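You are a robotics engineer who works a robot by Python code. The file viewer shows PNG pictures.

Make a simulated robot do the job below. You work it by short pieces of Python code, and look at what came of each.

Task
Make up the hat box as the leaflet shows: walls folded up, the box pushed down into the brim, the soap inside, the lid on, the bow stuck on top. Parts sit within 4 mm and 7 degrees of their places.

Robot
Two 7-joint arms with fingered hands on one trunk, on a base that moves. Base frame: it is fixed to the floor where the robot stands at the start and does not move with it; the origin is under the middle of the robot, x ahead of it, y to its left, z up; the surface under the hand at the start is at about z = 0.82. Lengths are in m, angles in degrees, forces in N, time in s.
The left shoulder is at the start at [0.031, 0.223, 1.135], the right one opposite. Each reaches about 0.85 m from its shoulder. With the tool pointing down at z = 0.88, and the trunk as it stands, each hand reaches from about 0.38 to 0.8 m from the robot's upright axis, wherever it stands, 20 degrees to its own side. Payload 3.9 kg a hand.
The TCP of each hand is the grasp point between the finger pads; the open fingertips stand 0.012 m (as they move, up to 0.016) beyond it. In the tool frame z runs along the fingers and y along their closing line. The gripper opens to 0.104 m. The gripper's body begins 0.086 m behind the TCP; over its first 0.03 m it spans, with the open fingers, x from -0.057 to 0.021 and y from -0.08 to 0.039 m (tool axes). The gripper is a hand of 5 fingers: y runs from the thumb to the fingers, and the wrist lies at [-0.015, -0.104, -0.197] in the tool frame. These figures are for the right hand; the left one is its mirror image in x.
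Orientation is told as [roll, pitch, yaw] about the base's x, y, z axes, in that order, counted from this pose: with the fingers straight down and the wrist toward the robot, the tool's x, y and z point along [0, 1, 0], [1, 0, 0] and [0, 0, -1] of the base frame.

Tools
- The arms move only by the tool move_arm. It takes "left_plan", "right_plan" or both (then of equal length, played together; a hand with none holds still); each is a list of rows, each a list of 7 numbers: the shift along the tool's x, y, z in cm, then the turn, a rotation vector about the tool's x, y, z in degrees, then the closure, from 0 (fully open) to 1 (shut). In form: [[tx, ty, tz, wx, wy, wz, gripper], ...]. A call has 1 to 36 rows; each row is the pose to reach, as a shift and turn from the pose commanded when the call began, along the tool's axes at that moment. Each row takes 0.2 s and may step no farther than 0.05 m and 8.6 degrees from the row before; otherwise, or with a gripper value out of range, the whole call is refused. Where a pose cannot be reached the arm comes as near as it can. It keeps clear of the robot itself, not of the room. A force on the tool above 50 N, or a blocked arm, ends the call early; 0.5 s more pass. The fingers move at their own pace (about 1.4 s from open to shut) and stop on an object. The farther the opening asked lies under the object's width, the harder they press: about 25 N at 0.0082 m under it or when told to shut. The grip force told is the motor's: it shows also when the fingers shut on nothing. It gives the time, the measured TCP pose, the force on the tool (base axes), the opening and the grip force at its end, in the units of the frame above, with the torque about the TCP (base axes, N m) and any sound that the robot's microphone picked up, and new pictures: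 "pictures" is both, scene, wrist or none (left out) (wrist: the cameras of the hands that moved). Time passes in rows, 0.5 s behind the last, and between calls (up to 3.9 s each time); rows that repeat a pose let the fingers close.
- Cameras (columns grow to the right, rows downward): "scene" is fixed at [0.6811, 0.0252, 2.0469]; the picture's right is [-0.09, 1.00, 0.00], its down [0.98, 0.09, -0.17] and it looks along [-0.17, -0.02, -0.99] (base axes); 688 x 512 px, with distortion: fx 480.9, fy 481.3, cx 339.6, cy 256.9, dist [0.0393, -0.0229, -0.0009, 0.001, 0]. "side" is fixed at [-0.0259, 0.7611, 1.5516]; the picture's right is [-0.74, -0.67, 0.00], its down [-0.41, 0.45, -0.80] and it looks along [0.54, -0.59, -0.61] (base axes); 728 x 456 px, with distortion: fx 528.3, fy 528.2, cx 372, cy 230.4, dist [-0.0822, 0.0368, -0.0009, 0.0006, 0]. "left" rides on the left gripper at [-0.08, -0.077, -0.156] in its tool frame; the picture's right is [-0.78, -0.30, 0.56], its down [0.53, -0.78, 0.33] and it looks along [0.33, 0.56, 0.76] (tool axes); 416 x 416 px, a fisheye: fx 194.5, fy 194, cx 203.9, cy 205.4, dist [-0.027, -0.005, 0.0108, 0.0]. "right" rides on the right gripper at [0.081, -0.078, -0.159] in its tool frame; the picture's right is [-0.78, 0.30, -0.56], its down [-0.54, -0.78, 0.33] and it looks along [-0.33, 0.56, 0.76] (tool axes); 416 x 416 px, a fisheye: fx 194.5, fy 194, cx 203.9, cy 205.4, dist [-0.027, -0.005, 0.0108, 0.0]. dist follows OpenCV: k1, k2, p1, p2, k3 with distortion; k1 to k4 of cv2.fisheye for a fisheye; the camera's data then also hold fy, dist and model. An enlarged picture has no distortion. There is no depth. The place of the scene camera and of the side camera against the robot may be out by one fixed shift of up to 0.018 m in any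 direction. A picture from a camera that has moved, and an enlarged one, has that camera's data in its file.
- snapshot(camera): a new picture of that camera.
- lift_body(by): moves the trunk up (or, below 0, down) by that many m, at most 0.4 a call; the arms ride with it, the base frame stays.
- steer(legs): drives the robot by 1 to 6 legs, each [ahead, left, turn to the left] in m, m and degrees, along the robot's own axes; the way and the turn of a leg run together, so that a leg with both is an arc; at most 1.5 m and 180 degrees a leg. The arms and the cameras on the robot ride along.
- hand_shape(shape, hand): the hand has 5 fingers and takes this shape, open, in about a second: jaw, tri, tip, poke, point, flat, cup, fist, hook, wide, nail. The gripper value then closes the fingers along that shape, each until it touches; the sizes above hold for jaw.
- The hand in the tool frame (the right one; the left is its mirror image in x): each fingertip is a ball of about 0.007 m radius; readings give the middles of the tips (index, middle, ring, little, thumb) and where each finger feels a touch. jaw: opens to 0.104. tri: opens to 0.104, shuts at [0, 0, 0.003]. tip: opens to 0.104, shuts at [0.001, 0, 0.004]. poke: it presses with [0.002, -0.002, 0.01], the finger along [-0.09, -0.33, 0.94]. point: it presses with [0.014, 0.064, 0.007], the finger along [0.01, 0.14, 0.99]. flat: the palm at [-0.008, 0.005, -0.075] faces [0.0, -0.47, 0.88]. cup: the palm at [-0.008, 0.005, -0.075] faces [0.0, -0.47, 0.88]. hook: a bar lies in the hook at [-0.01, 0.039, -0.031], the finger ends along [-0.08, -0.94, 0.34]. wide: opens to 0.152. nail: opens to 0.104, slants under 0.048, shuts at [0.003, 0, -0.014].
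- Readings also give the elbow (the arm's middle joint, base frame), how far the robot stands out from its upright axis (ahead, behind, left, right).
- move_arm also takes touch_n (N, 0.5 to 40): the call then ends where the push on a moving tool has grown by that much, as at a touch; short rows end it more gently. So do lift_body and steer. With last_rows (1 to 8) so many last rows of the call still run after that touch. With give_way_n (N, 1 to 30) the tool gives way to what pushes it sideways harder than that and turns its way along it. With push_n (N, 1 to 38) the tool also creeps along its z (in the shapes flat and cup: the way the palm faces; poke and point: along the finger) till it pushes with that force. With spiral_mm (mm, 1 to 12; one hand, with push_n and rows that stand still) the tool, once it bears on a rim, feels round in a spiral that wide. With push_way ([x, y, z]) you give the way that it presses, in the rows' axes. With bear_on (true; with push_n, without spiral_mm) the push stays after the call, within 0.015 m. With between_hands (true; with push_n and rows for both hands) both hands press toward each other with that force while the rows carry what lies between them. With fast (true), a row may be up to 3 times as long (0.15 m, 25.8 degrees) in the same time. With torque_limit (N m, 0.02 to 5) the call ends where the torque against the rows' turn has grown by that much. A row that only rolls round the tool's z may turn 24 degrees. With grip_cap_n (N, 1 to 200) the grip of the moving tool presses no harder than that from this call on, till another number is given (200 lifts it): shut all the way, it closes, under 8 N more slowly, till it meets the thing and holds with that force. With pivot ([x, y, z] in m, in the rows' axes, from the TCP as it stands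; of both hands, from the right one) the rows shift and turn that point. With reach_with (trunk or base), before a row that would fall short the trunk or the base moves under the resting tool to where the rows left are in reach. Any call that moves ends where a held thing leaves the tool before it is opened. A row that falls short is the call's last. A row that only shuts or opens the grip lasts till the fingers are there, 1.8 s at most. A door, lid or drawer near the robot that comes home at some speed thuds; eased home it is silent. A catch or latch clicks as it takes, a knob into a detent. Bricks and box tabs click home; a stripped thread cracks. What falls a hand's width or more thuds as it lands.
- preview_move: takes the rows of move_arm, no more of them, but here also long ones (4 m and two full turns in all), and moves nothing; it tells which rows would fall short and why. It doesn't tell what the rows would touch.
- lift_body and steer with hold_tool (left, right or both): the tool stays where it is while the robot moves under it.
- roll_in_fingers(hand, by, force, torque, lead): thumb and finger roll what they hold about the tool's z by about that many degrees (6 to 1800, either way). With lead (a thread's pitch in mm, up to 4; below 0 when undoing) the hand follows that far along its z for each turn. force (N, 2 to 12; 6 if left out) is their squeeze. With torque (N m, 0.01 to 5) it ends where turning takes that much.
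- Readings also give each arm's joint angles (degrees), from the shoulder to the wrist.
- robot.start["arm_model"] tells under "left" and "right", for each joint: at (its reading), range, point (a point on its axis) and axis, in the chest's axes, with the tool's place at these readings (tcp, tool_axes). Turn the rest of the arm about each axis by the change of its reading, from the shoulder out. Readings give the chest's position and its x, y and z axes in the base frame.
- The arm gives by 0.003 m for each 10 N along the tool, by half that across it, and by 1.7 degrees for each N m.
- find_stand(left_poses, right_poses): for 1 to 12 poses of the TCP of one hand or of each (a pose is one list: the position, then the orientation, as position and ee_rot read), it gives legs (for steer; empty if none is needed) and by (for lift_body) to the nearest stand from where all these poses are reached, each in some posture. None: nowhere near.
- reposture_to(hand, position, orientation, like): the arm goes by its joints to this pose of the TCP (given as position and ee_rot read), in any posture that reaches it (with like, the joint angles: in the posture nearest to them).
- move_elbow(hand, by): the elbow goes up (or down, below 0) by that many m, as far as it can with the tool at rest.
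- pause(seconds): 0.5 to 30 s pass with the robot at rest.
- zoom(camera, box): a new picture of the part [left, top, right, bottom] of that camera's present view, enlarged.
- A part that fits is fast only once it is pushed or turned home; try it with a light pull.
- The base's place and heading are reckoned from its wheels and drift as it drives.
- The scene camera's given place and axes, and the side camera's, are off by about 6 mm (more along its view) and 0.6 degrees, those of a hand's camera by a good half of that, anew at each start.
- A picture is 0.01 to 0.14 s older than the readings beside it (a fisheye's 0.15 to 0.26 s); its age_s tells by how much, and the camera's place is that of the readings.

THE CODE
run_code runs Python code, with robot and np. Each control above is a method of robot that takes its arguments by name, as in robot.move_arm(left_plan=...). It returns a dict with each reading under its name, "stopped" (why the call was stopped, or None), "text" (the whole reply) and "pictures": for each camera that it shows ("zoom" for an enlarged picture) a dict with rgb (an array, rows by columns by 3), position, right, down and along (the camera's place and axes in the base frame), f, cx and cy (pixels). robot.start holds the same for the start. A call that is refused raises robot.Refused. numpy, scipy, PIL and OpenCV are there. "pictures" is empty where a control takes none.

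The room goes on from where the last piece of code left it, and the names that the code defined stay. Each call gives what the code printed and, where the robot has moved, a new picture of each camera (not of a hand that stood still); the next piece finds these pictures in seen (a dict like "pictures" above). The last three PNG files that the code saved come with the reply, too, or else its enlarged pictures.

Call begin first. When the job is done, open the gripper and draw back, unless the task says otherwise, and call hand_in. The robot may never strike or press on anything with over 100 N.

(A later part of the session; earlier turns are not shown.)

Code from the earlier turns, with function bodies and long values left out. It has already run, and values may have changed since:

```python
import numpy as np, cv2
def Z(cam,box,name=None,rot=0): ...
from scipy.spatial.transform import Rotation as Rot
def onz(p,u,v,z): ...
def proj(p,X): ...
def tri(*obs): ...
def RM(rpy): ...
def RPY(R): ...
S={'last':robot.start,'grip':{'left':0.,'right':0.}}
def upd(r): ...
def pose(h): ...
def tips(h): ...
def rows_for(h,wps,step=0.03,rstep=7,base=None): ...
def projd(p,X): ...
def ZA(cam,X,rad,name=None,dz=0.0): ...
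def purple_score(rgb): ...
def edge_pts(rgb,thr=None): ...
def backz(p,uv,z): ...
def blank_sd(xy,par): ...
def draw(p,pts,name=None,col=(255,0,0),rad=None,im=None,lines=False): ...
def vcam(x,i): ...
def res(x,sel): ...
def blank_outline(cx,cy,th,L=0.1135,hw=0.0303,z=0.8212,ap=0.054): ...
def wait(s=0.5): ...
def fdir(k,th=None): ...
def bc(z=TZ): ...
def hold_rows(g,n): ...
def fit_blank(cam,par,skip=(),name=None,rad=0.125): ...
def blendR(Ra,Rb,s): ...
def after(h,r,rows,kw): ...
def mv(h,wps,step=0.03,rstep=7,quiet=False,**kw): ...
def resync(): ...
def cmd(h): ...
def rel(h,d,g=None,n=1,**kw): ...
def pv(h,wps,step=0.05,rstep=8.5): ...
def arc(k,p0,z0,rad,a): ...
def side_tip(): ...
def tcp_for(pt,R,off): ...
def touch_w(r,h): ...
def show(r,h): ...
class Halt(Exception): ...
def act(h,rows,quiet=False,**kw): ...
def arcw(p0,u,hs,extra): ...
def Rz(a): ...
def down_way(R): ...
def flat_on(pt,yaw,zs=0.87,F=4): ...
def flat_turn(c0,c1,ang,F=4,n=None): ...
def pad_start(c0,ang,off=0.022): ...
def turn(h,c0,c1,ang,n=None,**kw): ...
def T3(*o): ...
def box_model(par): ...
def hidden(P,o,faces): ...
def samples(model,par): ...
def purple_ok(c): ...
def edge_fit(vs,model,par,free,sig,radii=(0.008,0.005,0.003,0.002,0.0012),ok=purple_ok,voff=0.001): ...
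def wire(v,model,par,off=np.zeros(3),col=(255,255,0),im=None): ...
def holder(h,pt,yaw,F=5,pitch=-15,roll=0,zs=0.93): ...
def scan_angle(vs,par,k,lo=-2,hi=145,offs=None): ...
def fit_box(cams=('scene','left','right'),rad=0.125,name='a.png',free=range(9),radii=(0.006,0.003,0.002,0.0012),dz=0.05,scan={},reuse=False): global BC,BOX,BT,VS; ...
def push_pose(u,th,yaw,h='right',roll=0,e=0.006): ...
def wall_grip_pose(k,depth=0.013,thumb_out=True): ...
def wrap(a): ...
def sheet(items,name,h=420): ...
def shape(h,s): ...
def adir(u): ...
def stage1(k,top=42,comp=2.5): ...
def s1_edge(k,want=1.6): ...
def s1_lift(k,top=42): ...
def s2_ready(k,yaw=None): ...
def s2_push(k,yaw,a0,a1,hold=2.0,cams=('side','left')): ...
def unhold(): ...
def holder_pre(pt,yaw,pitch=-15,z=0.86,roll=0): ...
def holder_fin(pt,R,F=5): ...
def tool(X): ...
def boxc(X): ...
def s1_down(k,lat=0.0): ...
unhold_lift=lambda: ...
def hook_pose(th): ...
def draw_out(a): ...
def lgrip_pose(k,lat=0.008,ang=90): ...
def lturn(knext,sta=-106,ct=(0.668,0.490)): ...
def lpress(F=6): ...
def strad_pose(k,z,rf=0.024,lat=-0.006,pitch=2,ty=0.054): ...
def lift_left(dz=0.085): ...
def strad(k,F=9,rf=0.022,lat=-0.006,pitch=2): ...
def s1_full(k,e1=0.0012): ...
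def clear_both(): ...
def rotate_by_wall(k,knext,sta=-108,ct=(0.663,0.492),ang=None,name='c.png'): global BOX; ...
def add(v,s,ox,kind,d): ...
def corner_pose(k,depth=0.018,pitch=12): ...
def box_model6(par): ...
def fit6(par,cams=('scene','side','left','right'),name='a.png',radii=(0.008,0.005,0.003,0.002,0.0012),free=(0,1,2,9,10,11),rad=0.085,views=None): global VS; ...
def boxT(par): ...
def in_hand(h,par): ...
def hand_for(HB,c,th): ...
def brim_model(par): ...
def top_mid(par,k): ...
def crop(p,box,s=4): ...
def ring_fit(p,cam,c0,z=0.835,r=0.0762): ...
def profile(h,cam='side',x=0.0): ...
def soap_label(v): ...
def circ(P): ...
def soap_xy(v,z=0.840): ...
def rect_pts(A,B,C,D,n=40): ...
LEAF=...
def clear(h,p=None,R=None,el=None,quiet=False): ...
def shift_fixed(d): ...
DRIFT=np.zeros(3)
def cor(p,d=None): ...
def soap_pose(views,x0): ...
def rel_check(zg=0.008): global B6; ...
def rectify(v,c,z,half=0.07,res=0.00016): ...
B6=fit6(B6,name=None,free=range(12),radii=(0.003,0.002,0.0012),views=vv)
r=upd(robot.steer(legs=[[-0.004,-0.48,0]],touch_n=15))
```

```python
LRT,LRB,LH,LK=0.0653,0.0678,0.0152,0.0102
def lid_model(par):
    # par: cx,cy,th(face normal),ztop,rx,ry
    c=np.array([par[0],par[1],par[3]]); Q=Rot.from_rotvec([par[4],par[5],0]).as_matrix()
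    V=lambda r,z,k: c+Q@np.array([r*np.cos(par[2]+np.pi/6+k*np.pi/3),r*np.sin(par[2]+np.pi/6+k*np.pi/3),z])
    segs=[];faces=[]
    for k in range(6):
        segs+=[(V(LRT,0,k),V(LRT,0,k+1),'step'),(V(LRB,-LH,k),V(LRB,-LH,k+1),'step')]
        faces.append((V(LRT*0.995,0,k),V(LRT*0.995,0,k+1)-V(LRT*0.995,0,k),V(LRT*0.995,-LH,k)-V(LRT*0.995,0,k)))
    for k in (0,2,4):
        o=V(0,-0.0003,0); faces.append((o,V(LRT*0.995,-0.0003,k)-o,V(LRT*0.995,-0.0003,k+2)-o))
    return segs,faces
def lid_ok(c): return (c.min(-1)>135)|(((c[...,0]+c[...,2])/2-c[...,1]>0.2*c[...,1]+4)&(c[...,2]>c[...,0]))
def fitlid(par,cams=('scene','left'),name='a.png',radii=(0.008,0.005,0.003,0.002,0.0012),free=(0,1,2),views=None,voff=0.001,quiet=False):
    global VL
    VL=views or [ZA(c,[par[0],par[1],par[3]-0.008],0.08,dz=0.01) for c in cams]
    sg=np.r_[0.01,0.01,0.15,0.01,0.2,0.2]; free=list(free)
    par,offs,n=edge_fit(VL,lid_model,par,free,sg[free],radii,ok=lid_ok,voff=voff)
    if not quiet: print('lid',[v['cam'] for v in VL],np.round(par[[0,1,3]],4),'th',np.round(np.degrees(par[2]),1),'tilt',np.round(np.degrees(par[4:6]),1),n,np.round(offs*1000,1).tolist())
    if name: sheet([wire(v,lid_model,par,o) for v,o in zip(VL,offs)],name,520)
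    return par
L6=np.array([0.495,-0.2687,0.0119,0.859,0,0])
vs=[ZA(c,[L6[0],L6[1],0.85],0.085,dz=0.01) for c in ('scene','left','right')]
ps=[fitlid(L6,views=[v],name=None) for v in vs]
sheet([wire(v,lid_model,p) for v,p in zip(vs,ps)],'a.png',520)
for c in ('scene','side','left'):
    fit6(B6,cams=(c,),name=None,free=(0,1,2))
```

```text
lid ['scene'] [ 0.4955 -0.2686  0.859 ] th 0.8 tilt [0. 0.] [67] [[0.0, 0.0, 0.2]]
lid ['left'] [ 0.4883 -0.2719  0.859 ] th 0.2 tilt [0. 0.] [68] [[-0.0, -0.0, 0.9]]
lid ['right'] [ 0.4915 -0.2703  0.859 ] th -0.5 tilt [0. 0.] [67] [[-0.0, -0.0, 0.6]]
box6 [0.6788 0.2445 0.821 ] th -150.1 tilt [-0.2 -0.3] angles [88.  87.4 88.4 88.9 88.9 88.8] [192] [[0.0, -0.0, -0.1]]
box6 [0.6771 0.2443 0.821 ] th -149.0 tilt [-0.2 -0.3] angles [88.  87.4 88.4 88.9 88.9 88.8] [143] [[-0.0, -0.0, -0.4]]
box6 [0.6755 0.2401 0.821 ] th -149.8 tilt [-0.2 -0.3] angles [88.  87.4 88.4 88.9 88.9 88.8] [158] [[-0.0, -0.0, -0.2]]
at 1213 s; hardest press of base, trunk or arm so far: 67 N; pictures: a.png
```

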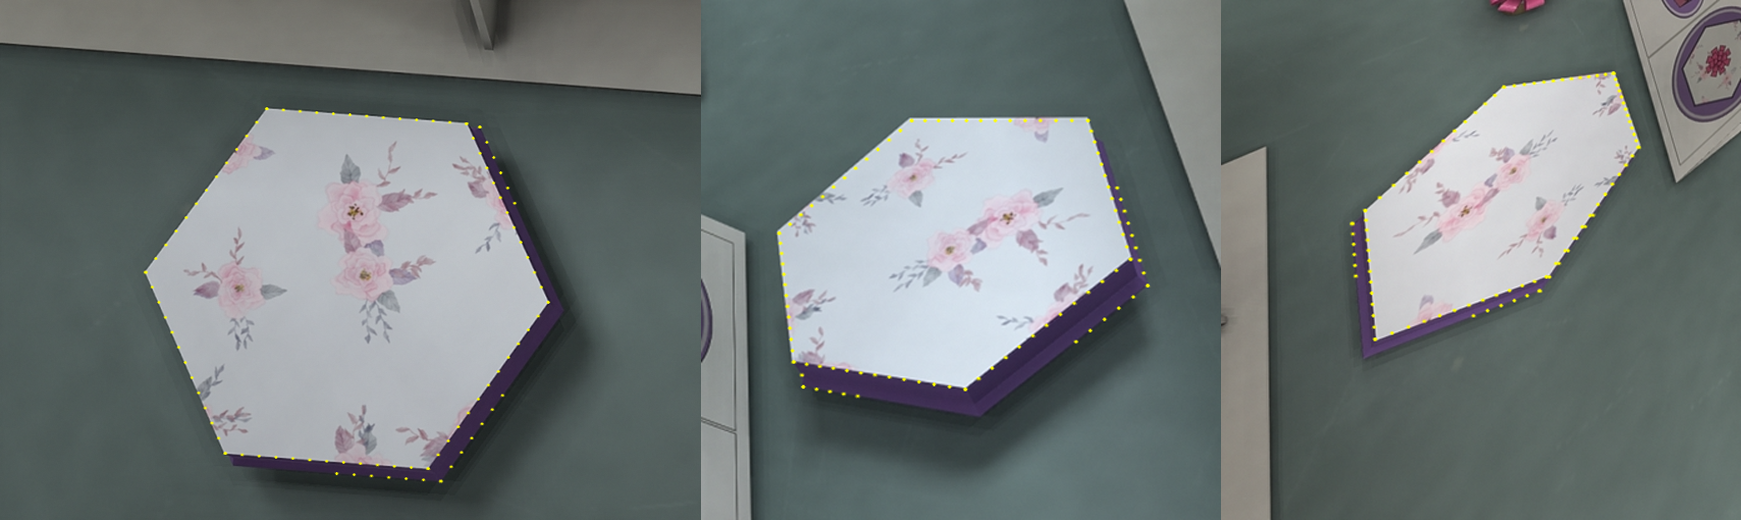

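```python
def lid_model(par):
    c=np.array([par[0],par[1],par[3]]); Q=Rot.from_rotvec([par[4],par[5],0]).as_matrix()
    V=lambda r,z,k: c+Q@np.array([r*np.cos(par[2]+np.pi/6+k*np.pi/3),r*np.sin(par[2]+np.pi/6+k*np.pi/3),z])
    segs=[];faces=[]; r=LRT*0.995
    for k in range(6):
        segs+=[(V(LRT,0,k),V(LRT,0,k+1),'step'),(V(LRB,-LH,k),V(LRB,-LH,k+1),'step')]
        faces.append((V(r,0,k),V(r,0,k+1)-V(r,0,k),V(r,-LH,k)-V(r,0,k)))
    for k in range(3):
        o=V(r,-0.0003,k); faces.append((o,V(r,-0.0003,k+1)-o,V(r,-0.0003,k+4)-o))
    return segs,faces
dd=np.array([-0.0045,-0.003,0]); DRIFT=DRIFT+dd
for k in LEAF: LEAF[k]=LEAF[k]+dd
L6[:2]=[0.491,-0.2716]; B6[:2]+=dd[:2]
mv('left',[([0.51,-0.10,1.06],[0,0,-95],None)],step=0.025); clear('left')
shape('left','wide')
clear('left',np.array([0.491,-0.2716,0.98]),RM([0,0,-119.5]),el=[0.4,0.05,1.15])
clear('left',np.array([0.491,-0.2716,0.853]),RM([0,0,-119.5]),el=[0.4,0.05,1.15])
```

```text
left t 1214.2 p [0.5099, -0.1008, 1.0611] rot [0.1, 0.2, -95.1] F [0.4, 0.4, 0.7] w 0.0959 gf 0.0 el [0.38 0.2  1.09] 
left clear {'cam': (0.181, 'cake'), 'palm': (0.126, 'cake'), 'wrist': (0.207, 'hat'), 'fore': (0.213, 'hat'), 'elbow': (0.278, 'hat')}
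left clear {'cam': (0.074, 'cake'), 'palm': (0.09, 'cake'), 'wrist': (0.136, 'hat'), 'fore': (0.109, 'cake'), 'elbow': (0.157, 'cake')}
left clear {'cam': (0.086, 'cake'), 'palm': (0.068, 'hat'), 'wrist': (0.076, 'hat'), 'fore': (0.082, 'hat'), 'elbow': (0.157, 'cake')}
at 1215 s; hardest press of base, trunk or arm so far: 67 N; pictures: scene, left, side
```

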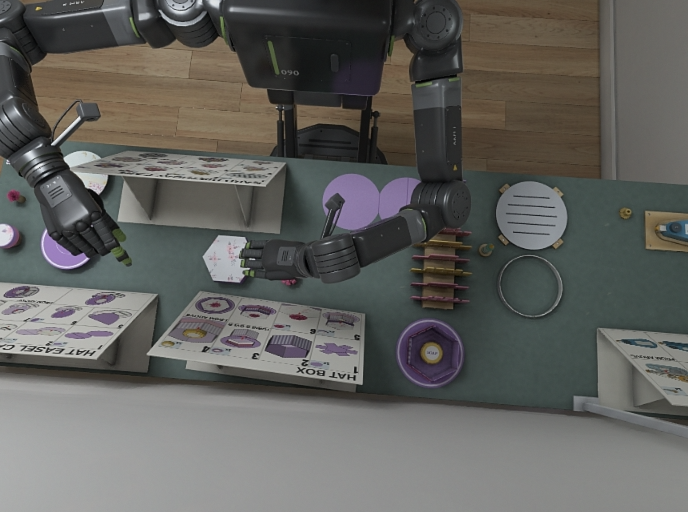

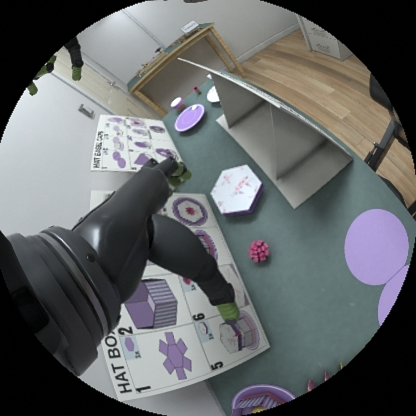

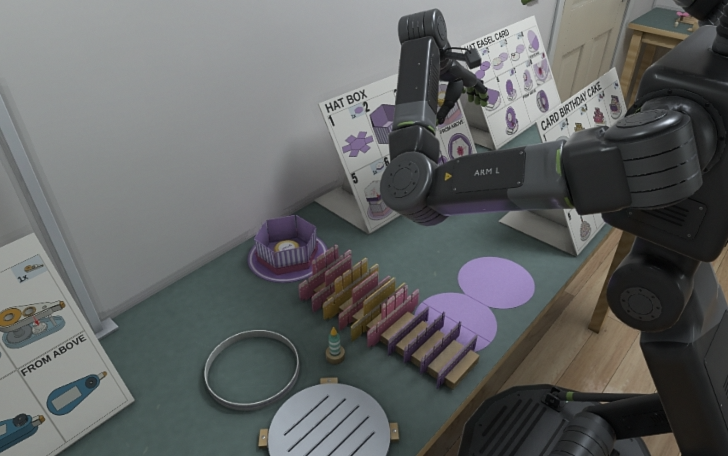

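```python
z1=Z('left',[165,185,215,235],'b.png')
r=mv('left',[([0.495,-0.22,1.0],[0,0,-110],None),([0.491,-0.2716,0.94],[0,0,-119.5],0.05)],step=0.02); clear('left'); wait(0.8)
print(S['last']['left_joint angles'],S['last']['left_fingertips'],S['last']['left_grip_width'])
L6=fitlid(L6,cams=('left',))
fitlid(L6,views=VL,free=(0,1,2,3,4,5),name=None)
```

```text
left t 1218.1 p [0.491, -0.2699, 0.9408] rot [0.1, 0.3, -119.3] F [-0.1, 0.2, -0.1] w 0.1452 gf 0.1 el [0.39 0.07 1.13] 
left clear {'cam': (0.06, 'cake'), 'palm': (0.103, 'cake'), 'wrist': (0.119, 'hat'), 'fore': (0.097, 'cake'), 'elbow': (0.169, 'cake')}
[71.1, -10.1, -74.6, 53.9, 95.8, -74.5, -62.8] [[-0.0059, 0.0785, -0.0106], [0.0115, 0.0802, -0.0097], [0.0279, 0.08, -0.0129], [0.0437, 0.0738, -0.033], [0.0001, -0.08, -0.0107]] 0.1431
lid ['left'] [ 0.4869 -0.2717  0.859 ] th 0.3 tilt [0. 0.] [76] [[-0.0, -0.0, 0.8]]
lid ['left'] [ 0.4869 -0.2716  0.86  ] th 0.3 tilt [-0.4 -0. ] [76] [[-0.0, 0.0, 0.0]]
at 1219 s; hardest press of base, trunk or arm so far: 67 N; pictures: scene, left, side, b.png, a.png
```

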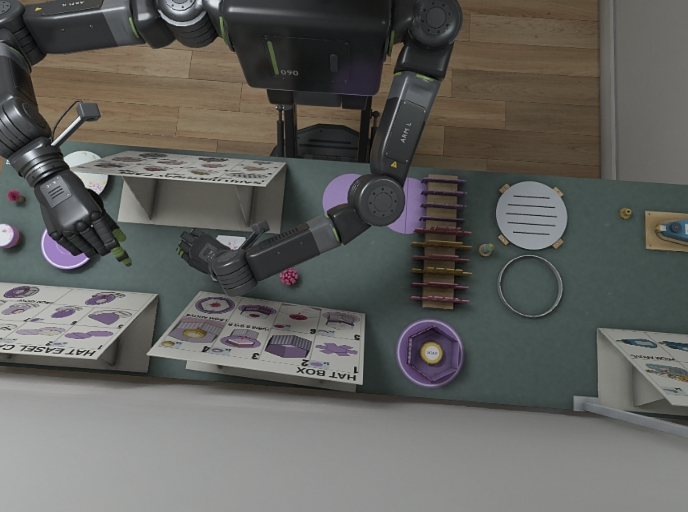

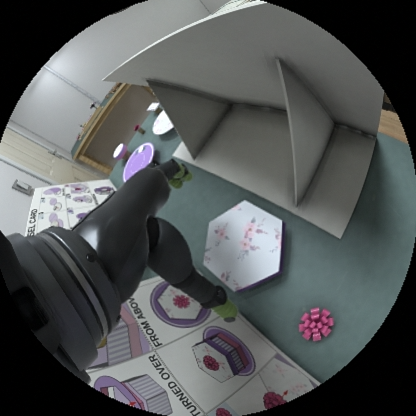

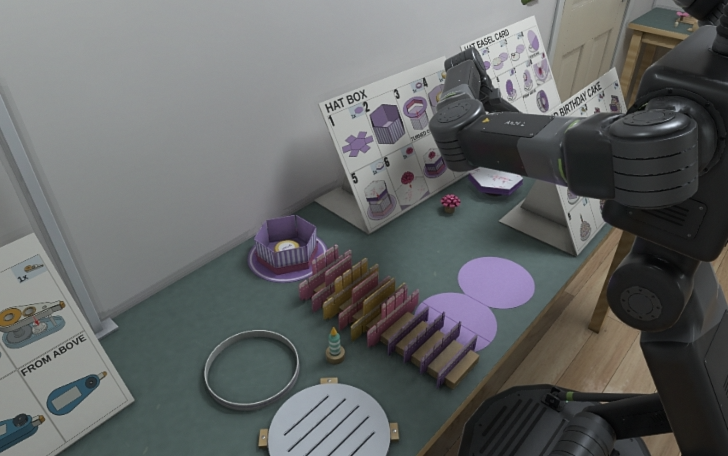

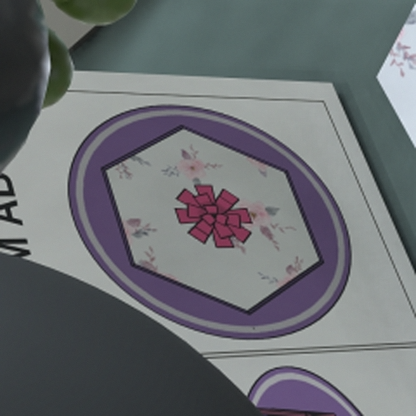

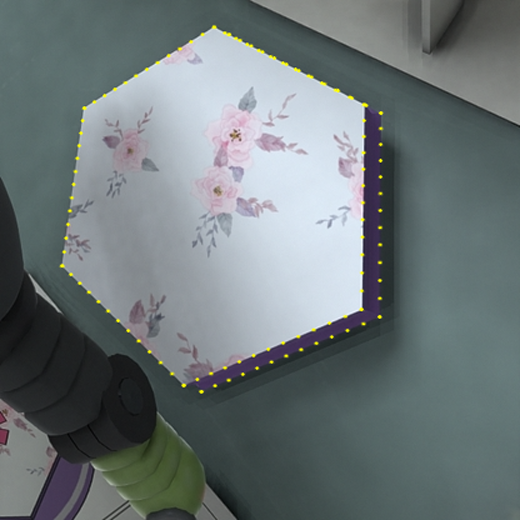

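```python
L6=np.array([0.4869,-0.2716,np.radians(0.3),0.860,0,0])
Rg=RM([0,0,-119.7]); pg=np.array([L6[0],L6[1],0.8535])-Rg@np.array([0.002,0.002,0])
mv('left',[(pg+[0,0,0.04],Rg,0.08)],step=0.015,quiet=True); wait(0.6)
L6=fitlid(L6,cams=('left',),free=(0,1,2,3),name=None); print(pose('left')[0],cmd('left'))
pg=np.array([L6[0],L6[1],L6[3]-0.0065])-Rg@np.array([0.002,0.002,0])
r=mv('left',[(pg,Rg,0.08)],step=0.008,touch_n=4); r=wait(0.6); show(r,'left'); print(tips('left'))
L6b=fitlid(L6,cams=('left',),free=(0,1,2,3),name=None)
sheet([wire(VL[0],lid_model,L6b),ZA('scene',[L6[0],L6[1],0.85],0.11),ZA('side',[L6[0],L6[1],0.85],0.11),ZA('right',[L6[0],L6[1],0.85],0.11)],'a.png',520)
```

```text
lid ['left'] [ 0.4871 -0.27    0.8615] th 0.3 tilt [0. 0.] [55] [[0.0, 0.0, 0.0]]
[ 0.4872 -0.2697  0.894 ] [ 0.4865 -0.269   0.8936]
left t 1222.7 p [0.4859, -0.266, 0.8555] rot [0.2, -0.3, -119.6] F [-0.3, 0.4, 0.6] w 0.1397 gf 0.1 el [0.38 0.06 1.11] 
left t 1223.3 p [0.4859, -0.2661, 0.8557] rot [0.2, -0.3, -119.6] F [0.0, 0.17, -0.01] w 0.1397 gf 0.0 el [0.38 0.06 1.11] 
[[ 0.4434 -0.3286  0.865 ]
 [ 0.4571 -0.3371  0.8641]
 [ 0.4716 -0.347   0.868 ]
 [ 0.4887 -0.3513  0.8884]
 [ 0.5243 -0.1986  0.8644]]
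lid ['left'] [ 0.4879 -0.2705  0.8605] th 0.5 tilt [0. 0.] [40] [[0.0, -0.0, -0.0]]
at 1223 s; hardest press of base, trunk or arm so far: 67 N; pictures: scene, left, side, a.png
```

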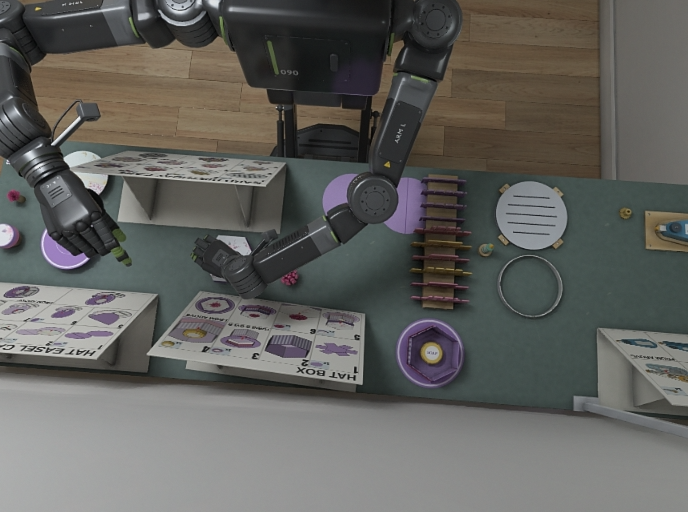

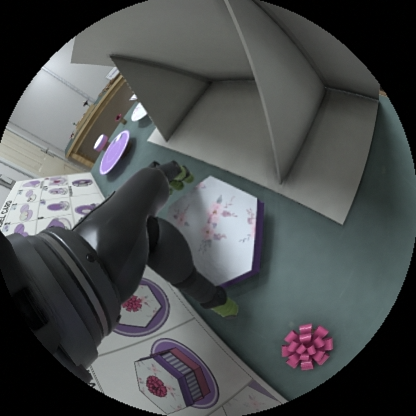

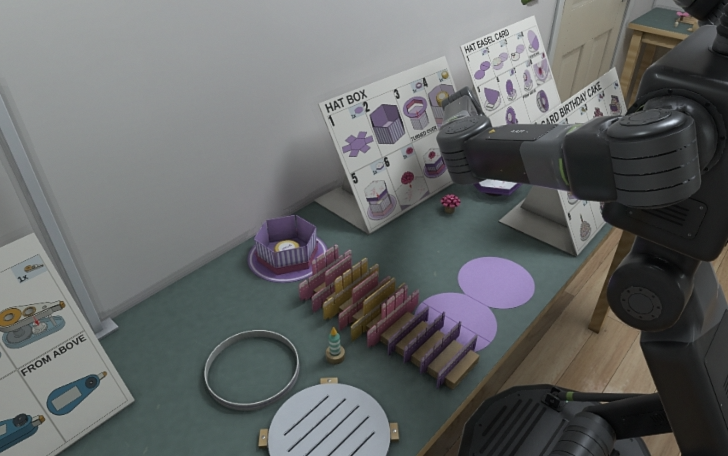

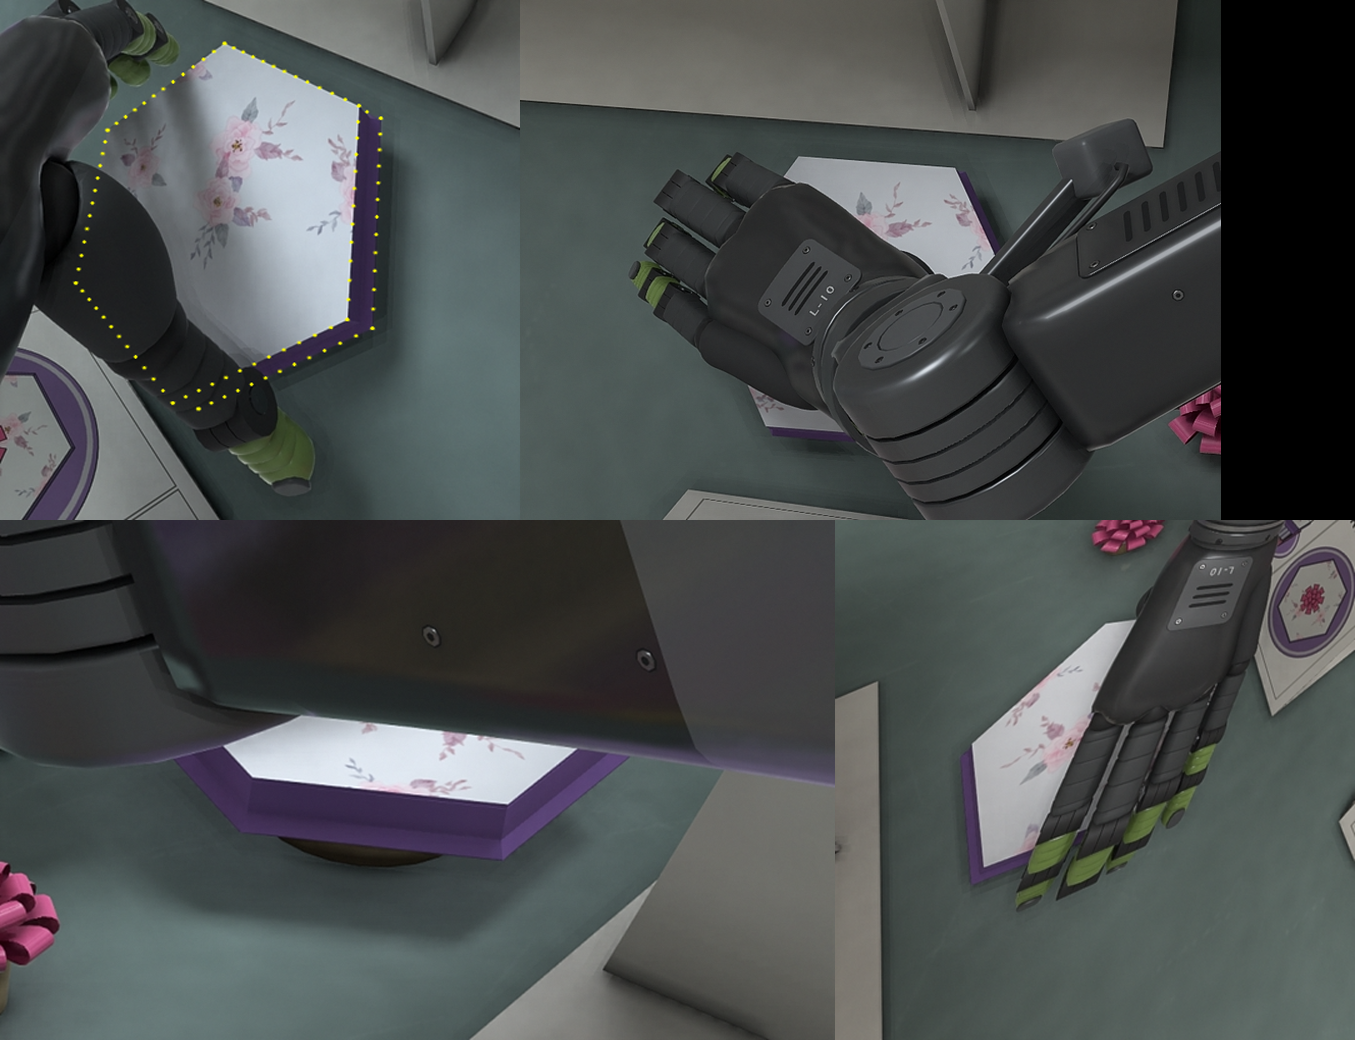

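```python
rel('left',[0.001,-0.0015,-0.0025],0.17,n=2,quiet=True,grip_cap_n=6); r=wait(0.5); show(r,'left'); print(np.round(r['left_fingertips'],4).tolist())
r=act('left',hold_rows(0.22,3),grip_cap_n=6); print(np.round(r['left_fingertips'],4).tolist())
r=act('left',hold_rows(0.29,4),grip_cap_n=6); r=wait(0.5); show(r,'left'); print(np.round(r['left_fingertips'],4).tolist()); print(tips('left'))
L6b=fitlid(L6b,cams=('left',),free=(0,1,2,3,4,5),name=None)
sheet([wire(VL[0],lid_model,L6b),ZA('scene',[L6[0],L6[1],0.85],0.11),ZA('side',[L6[0],L6[1],0.85],0.11),ZA('right',[L6[0],L6[1],0.85],0.11)],'a.png',520)
```

```text
left t 1224.7 p [0.4891, -0.2693, 0.852] rot [0.2, -0.3, -119.6] F [0.39, -0.49, -0.23] w 0.1274 gf 0.0 el [0.37 0.06 1.11] 
[[-0.0066, 0.0694, -0.0043], [0.0111, 0.07, -0.0033], [0.0274, 0.0714, -0.0059], [0.0424, 0.0668, -0.0264], [0.0006, -0.0709, -0.0042]]
left t 1226.2 p [0.4891, -0.2693, 0.8521] rot [0.2, -0.3, -119.6] F [0.0, -0.04, 0.02] w 0.1176 gf 0.1 el [0.37 0.06 1.11] 
[[-0.006, 0.0665, -0.0009], [0.0107, 0.0662, -0.0002], [0.0275, 0.0671, -0.0034], [0.0429, 0.0646, -0.0245], [0.0001, -0.0656, -0.0023]]
left t 1227.4 p [0.4892, -0.2692, 0.8526] rot [0.2, -0.4, -119.6] F [-0.07, -0.04, 1.19] w 0.1131 gf 6.2 el [0.37 0.06 1.11] 
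    touch [[-0.0074, 0.0569, -0.0082], [0.0112, 0.0591, 0.0017], [0.027, 0.0578, -0.0004], None, [-0.0013, -0.0575, -0.0073]]
left t 1227.9 p [0.4891, -0.2693, 0.8526] rot [0.2, -0.3, -119.6] F [-0.08, 0.34, 1.66] w 0.1132 gf 6.2 el [0.37 0.06 1.11] 
    touch [[-0.0072, 0.0583, -0.0083], [0.0112, 0.0593, 0.0025], [0.0264, 0.058, -0.0013], None, [-0.0012, -0.0565, -0.007]]
[[-0.0063, 0.0642, 0.0003], [0.0109, 0.0639, 0.0005], [0.0265, 0.0625, -0.0013], [0.043, 0.0575, -0.0191], [0.0, -0.0628, -0.0004]]
[[ 0.4519 -0.322   0.8526]
 [ 0.467  -0.3302  0.8525]
 [ 0.4813 -0.3367  0.8543]
 [ 0.4981 -0.3404  0.8722]
 [ 0.5201 -0.2147  0.8527]]
lid ['left'] [ 0.4887 -0.2705  0.8634] th 0.0 tilt [-26.7  -9.5] [33] [[0.0, 0.0, 0.0]]
at 1228 s; hardest press of base, trunk or arm so far: 67 N; pictures: scene, left, side, a.png
```

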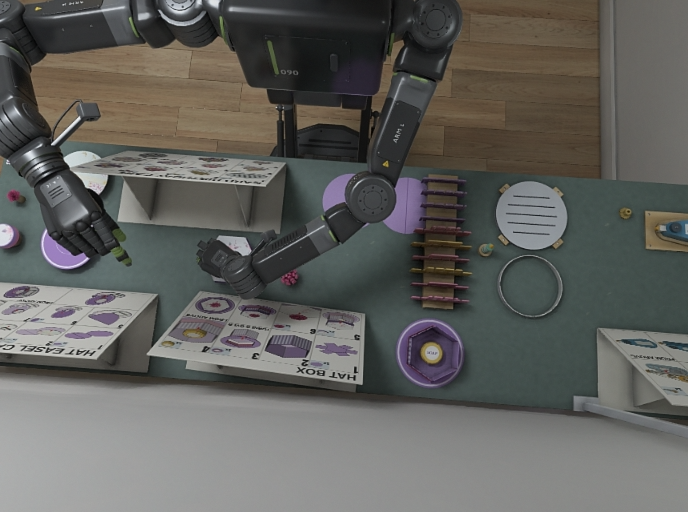

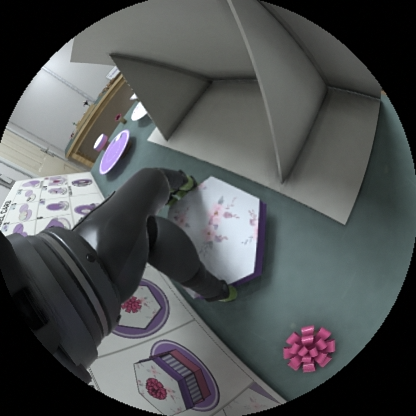

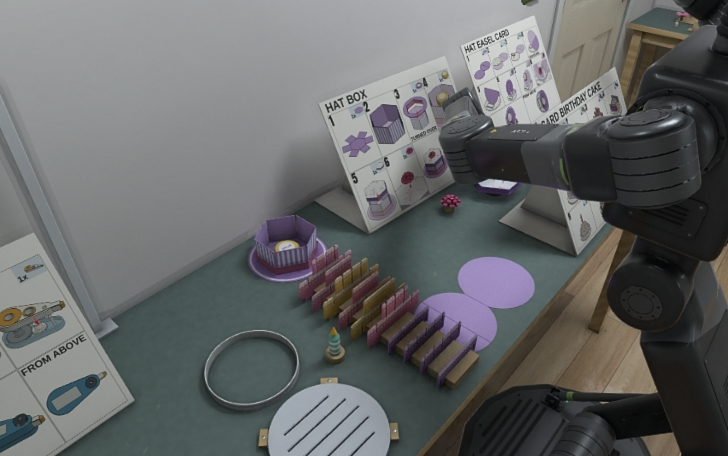

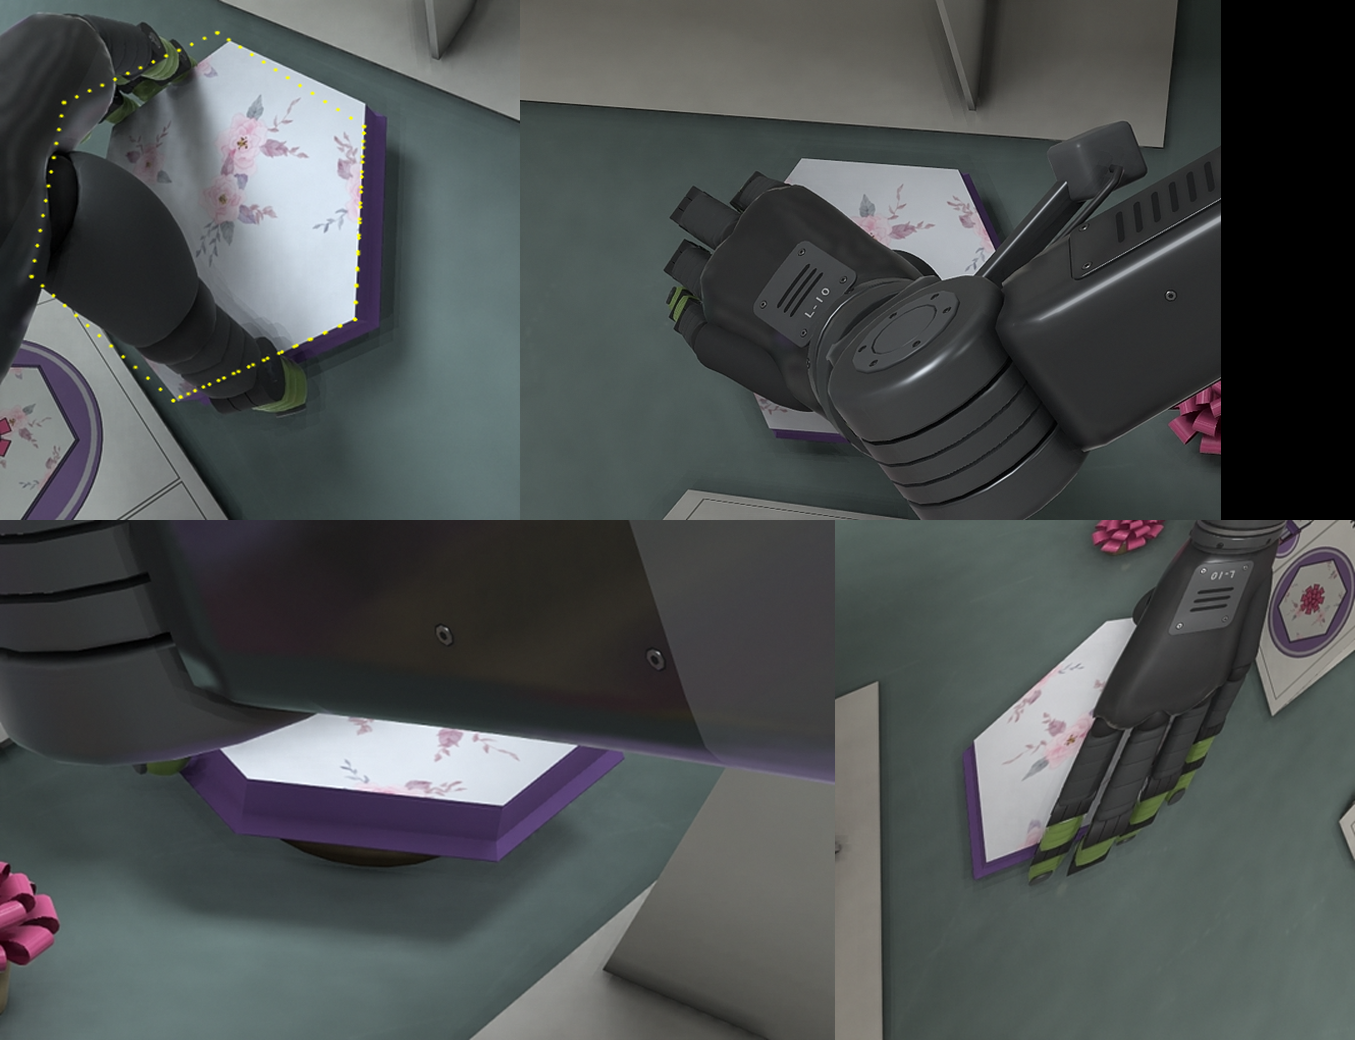

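```python
v_before=ZA('left',[L6[0],L6[1],0.853],0.08); p_before=pose('left')
r=rel('left',[0,0,0.008],step=0.003,quiet=True); r=rel('left',[0,0,0.027],step=0.008); r=wait(0.6); show(r,'left'); print(np.round(r['left_fingertips'],4).tolist())
p1=pose('left')[0]; c=np.array([L6[0],L6[1],0.853])+p1-p_before[0]
v_after=ZA('left',c,0.08)
sheet([v_before,v_after,ZA('side',c,0.11),ZA('right',c,0.11)],'a.png',520)
```

```text
left t 1229.9 p [0.4877, -0.2689, 0.8874] rot [0.2, -0.2, -119.6] F [-0.3, 0.0, -0.5] w 0.1127 gf 6.3 el [0.38 0.07 1.12] 
    touch [[-0.0065, 0.0578, -0.0059], [0.0113, 0.0593, 0.0023], [0.0263, 0.0584, -0.0016], None, [-0.0004, -0.0568, -0.0059]]
left t 1230.5 p [0.4877, -0.2689, 0.8872] rot [0.2, -0.3, -119.6] F [-0.14, 0.35, -0.05] w 0.1127 gf 6.1 el [0.38 0.07 1.12] 
    touch [[-0.006, 0.0578, -0.0065], [0.0106, 0.0588, 0.0022], [0.0275, 0.0582, -0.0016], None, [0.0002, -0.0565, -0.0062]]
[[-0.0058, 0.0646, 0.0], [0.0109, 0.0639, 0.0005], [0.0265, 0.0625, -0.0013], [0.043, 0.0575, -0.0191], [-0.0005, -0.0631, -0.0003]]
at 1231 s; hardest press of base, trunk or arm so far: 67 N; pictures: scene, left, side, a.png
```

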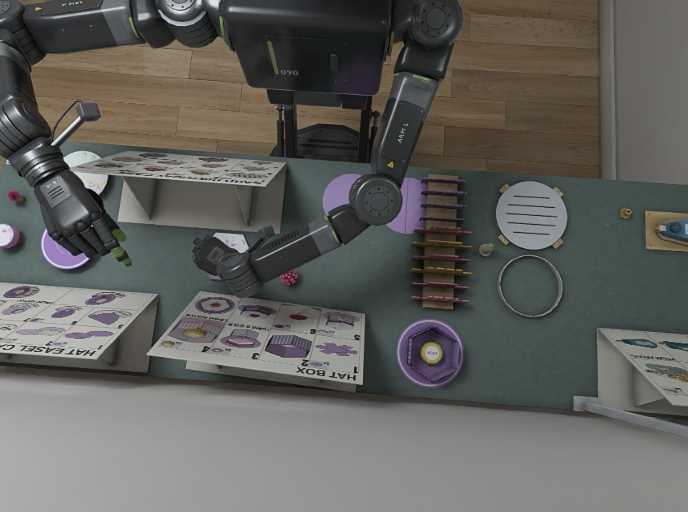

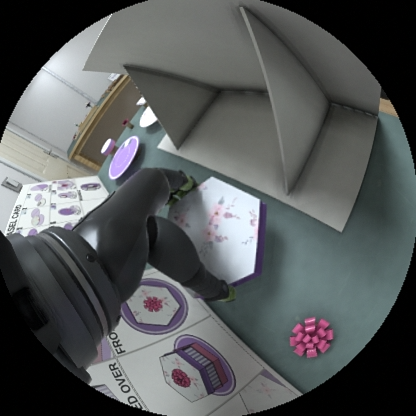

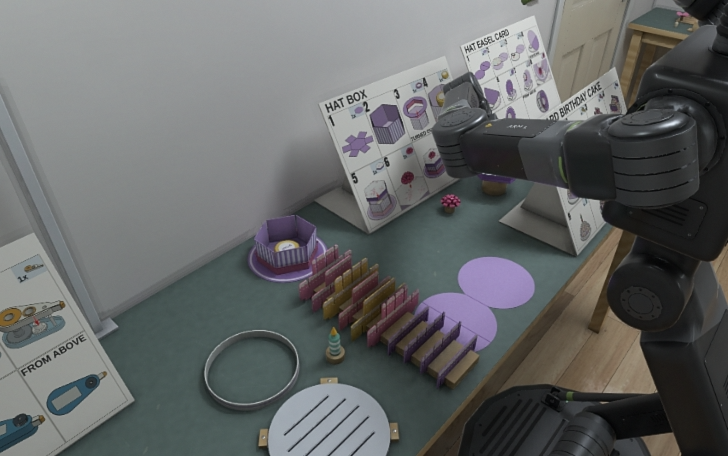

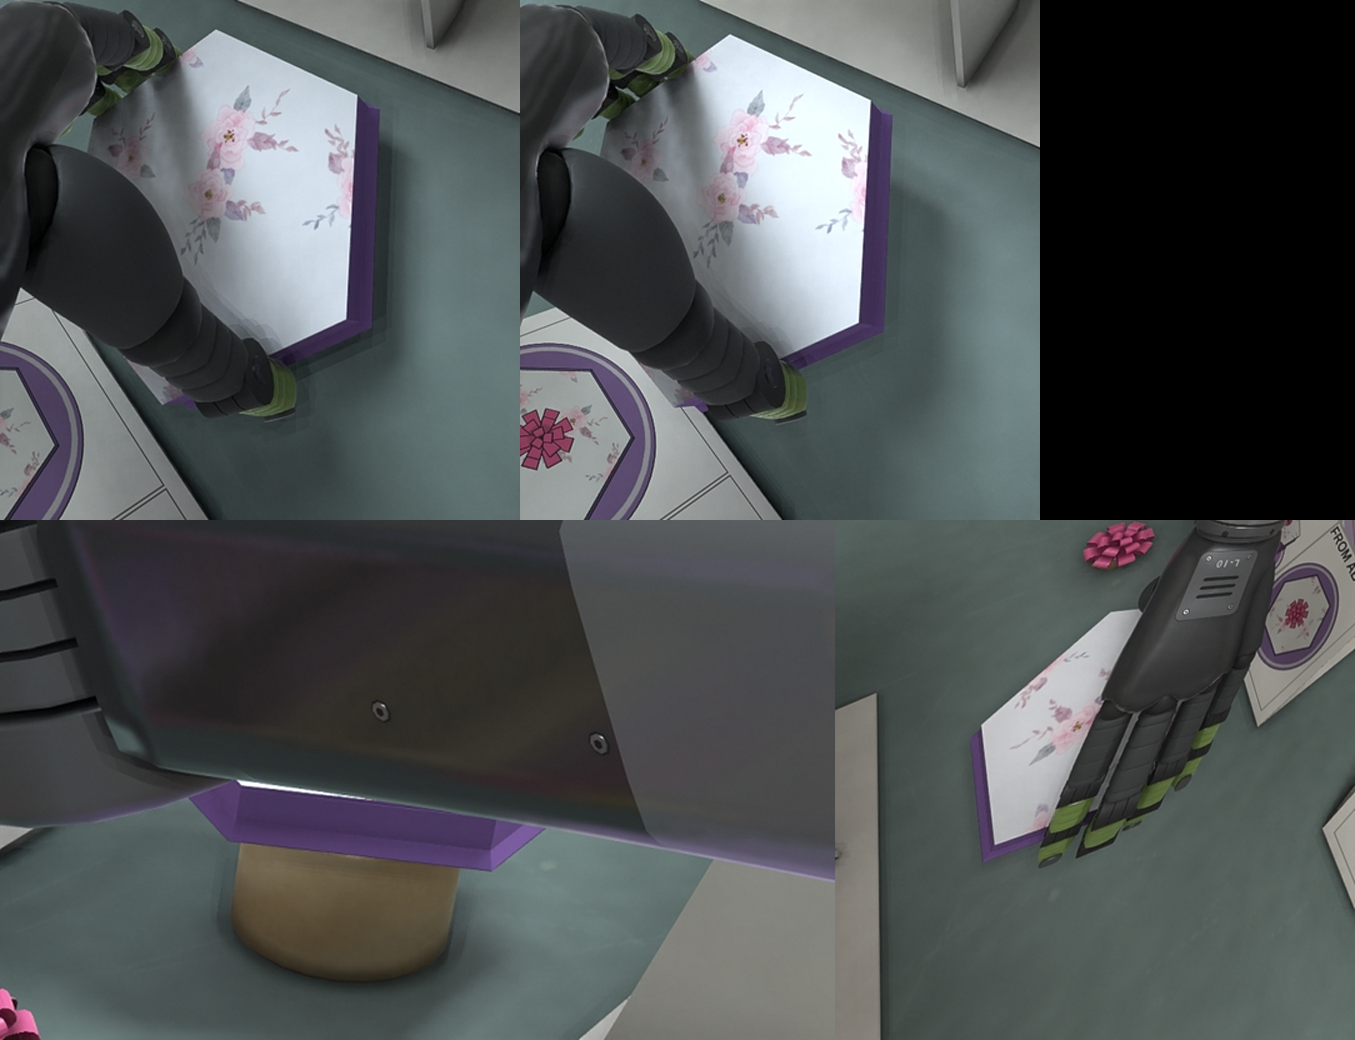

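```python
BOXL=[150,160,285,320]
def lview(): 
    v=dict(Z('left',BOXL)); v['cam']='left'; return v
v0=lview(); r=wait(3); show(r,'left'); v1=lview(); r=wait(3); show(r,'left'); v2=lview()
def flow(a,b):
    A=cv2.cvtColor(a['rgb'],cv2.COLOR_RGB2GRAY); B=cv2.cvtColor(b['rgb'],cv2.COLOR_RGB2GRAY)
    m=(cv2.erode((cv2.GaussianBlur(A,(0,0),5)>150).astype(np.uint8),np.ones((7,7)))*255).astype(np.uint8)
    p=cv2.goodFeaturesToTrack(A,60,0.03,8,mask=m); q,st,_=cv2.calcOpticalFlowPyrLK(A,B,p,None,winSize=(21,21))
    d=(q-p)[st[:,0]==1,0]; return np.round(np.median(d,0),2),np.round(d.std(0),2),len(d)
print(v0['rgb'].shape,v0['f'],flow(v0,v1),flow(v1,v2))
sheet([v0,v2],'a.png',600)
```

```text
left t 1233.5 p [0.4877, -0.269, 0.8871] rot [0.2, -0.3, -119.6] F [-0.05, 0.06, 0.13] w 0.1127 gf 5.9 el [0.38 0.07 1.12] 
    touch [[-0.0057, 0.056, -0.0071], [0.011, 0.0575, 0.0026], [0.027, 0.0583, -0.0012], None, [0.0005, -0.0569, -0.0071]]
left t 1236.5 p [0.4877, -0.269, 0.8871] rot [0.2, -0.3, -119.6] F [-0.11, -0.03, -0.18] w 0.1137 gf 5.6 el [0.38 0.07 1.12] 
    touch [[-0.0056, 0.0567, -0.0065], [0.0112, 0.058, 0.0023], [0.0266, 0.0578, -0.0011], None, [-0.0006, -0.0574, -0.0057]]
(416, 416, 3) 419.4 (array([-0.4 ,  1.38], dtype=float32), array([0.33, 0.47], dtype=float32), 38) (array([ 0.75, -0.98], dtype=float32), array([0.41, 0.47], dtype=float32), 40)
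at 1237 s; hardest press of base, trunk or arm so far: 67 N; pictures: scene, side, a.png
```

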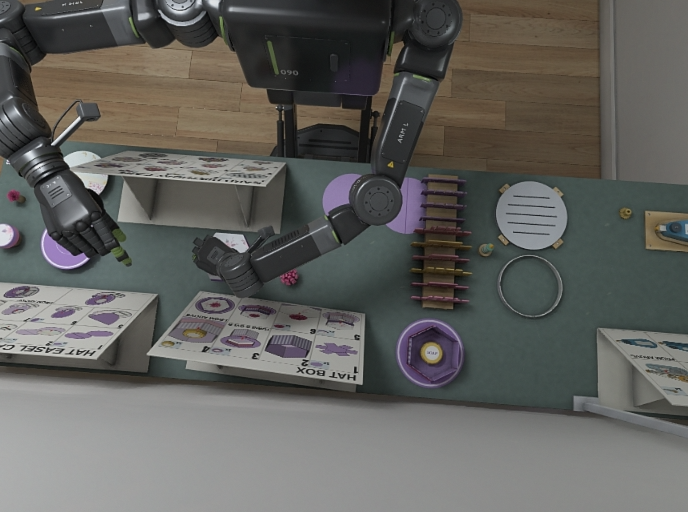

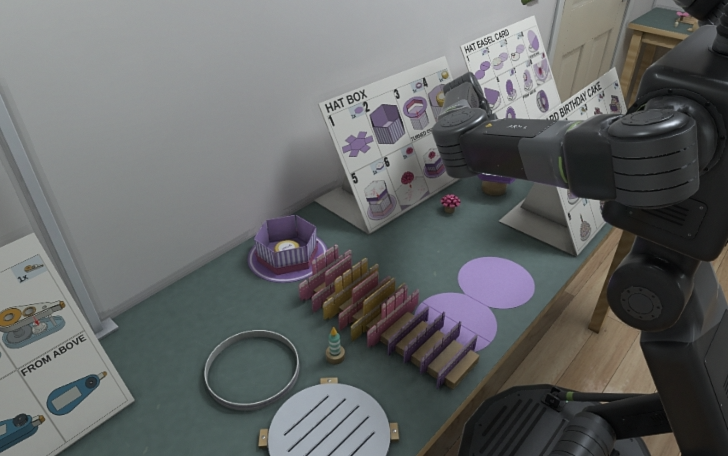

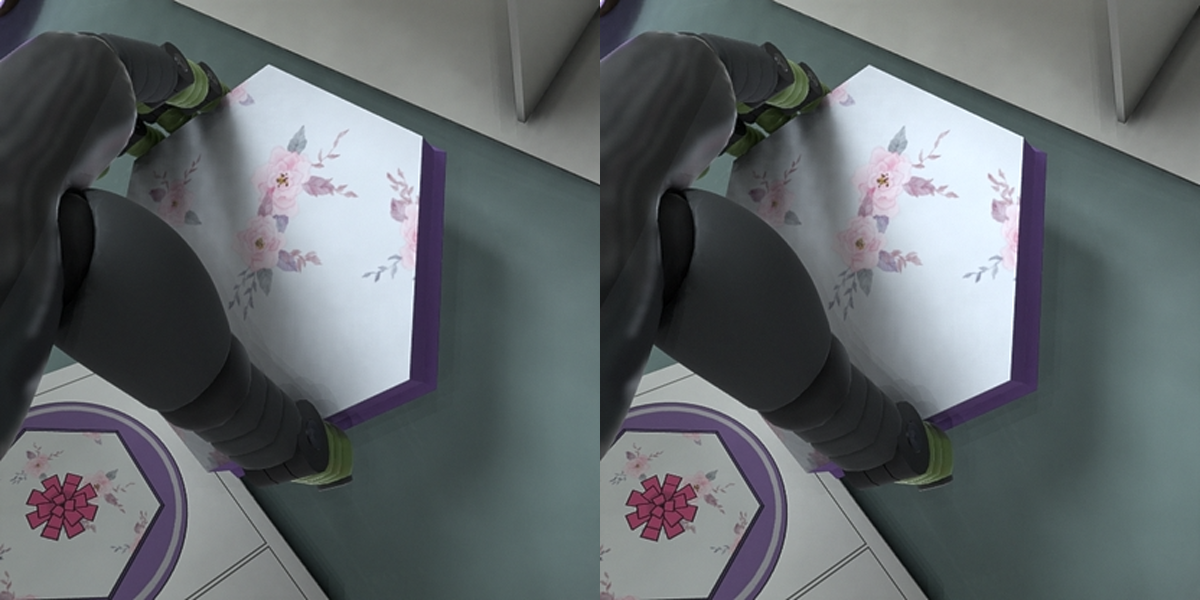

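```python
vleaf=dict(Z('left',[115,272,192,338],'b.png')); vleaf['cam']='left'
W=[([0.492,-0.25,0.93],[0,0,-119],None),([0.50,-0.10,0.97],[0,0,-95],None),([0.51,0.10,0.98],[0,0,-45],None)]
pv('left',W+[([0.57,0.25,0.97],[0,0,30],None),([0.674,0.241,0.93],[0,0,30],None),([0.674,0.241,0.87],[0,0,30],None)])
for p,rpy,_ in W: clear('left',np.array(p),RM(rpy),el=[0.36,0.2,1.1])
r=mv('left',W,step=0.016,rstep=4); show(r,'left') if False else None
print(r['left_joint angles'])
```

```text
every row is in reach
left fingertips at the last pose, as now bent (base frame): [[0.732, 0.268, 0.872], [0.724, 0.283, 0.871], [0.715, 0.296, 0.873], [0.703, 0.307, 0.891], [0.619, 0.21, 0.872]]
left clear {'cam': (0.063, 'cake'), 'palm': (0.104, 'hat'), 'wrist': (0.113, 'hat'), 'fore': (0.113, 'cake'), 'elbow': (0.292, 'hat')}
left clear {'cam': (0.136, 'cake'), 'palm': (0.117, 'cake'), 'wrist': (0.167, 'hat'), 'fore': (0.173, 'hat'), 'elbow': (0.292, 'hat')}
left clear {'cam': (0.241, 'cake'), 'palm': (0.131, 'hat'), 'wrist': (0.262, 'hat'), 'fore': (0.268, 'hat'), 'elbow': (0.292, 'hat')}
left t 1242.4 p [0.5105, 0.1006, 0.9816] rot [0.0, 0.2, -44.9] F [-0.2, -0.1, 0.4] w 0.1133 gf 5.7 el [0.26 0.42 1.19] 
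    touch [[-0.0072, 0.0576, -0.0073], [0.0117, 0.058, 0.0023], [0.0274, 0.0577, -0.001], None, [0.0002, -0.0571, -0.0053]]
[78.7, 60.8, -85.4, 116.1, 74.8, -51.2, 12.6]
at 1242 s; hardest press of base, trunk or arm so far: 67 N; pictures: scene, left, side, b.png
```

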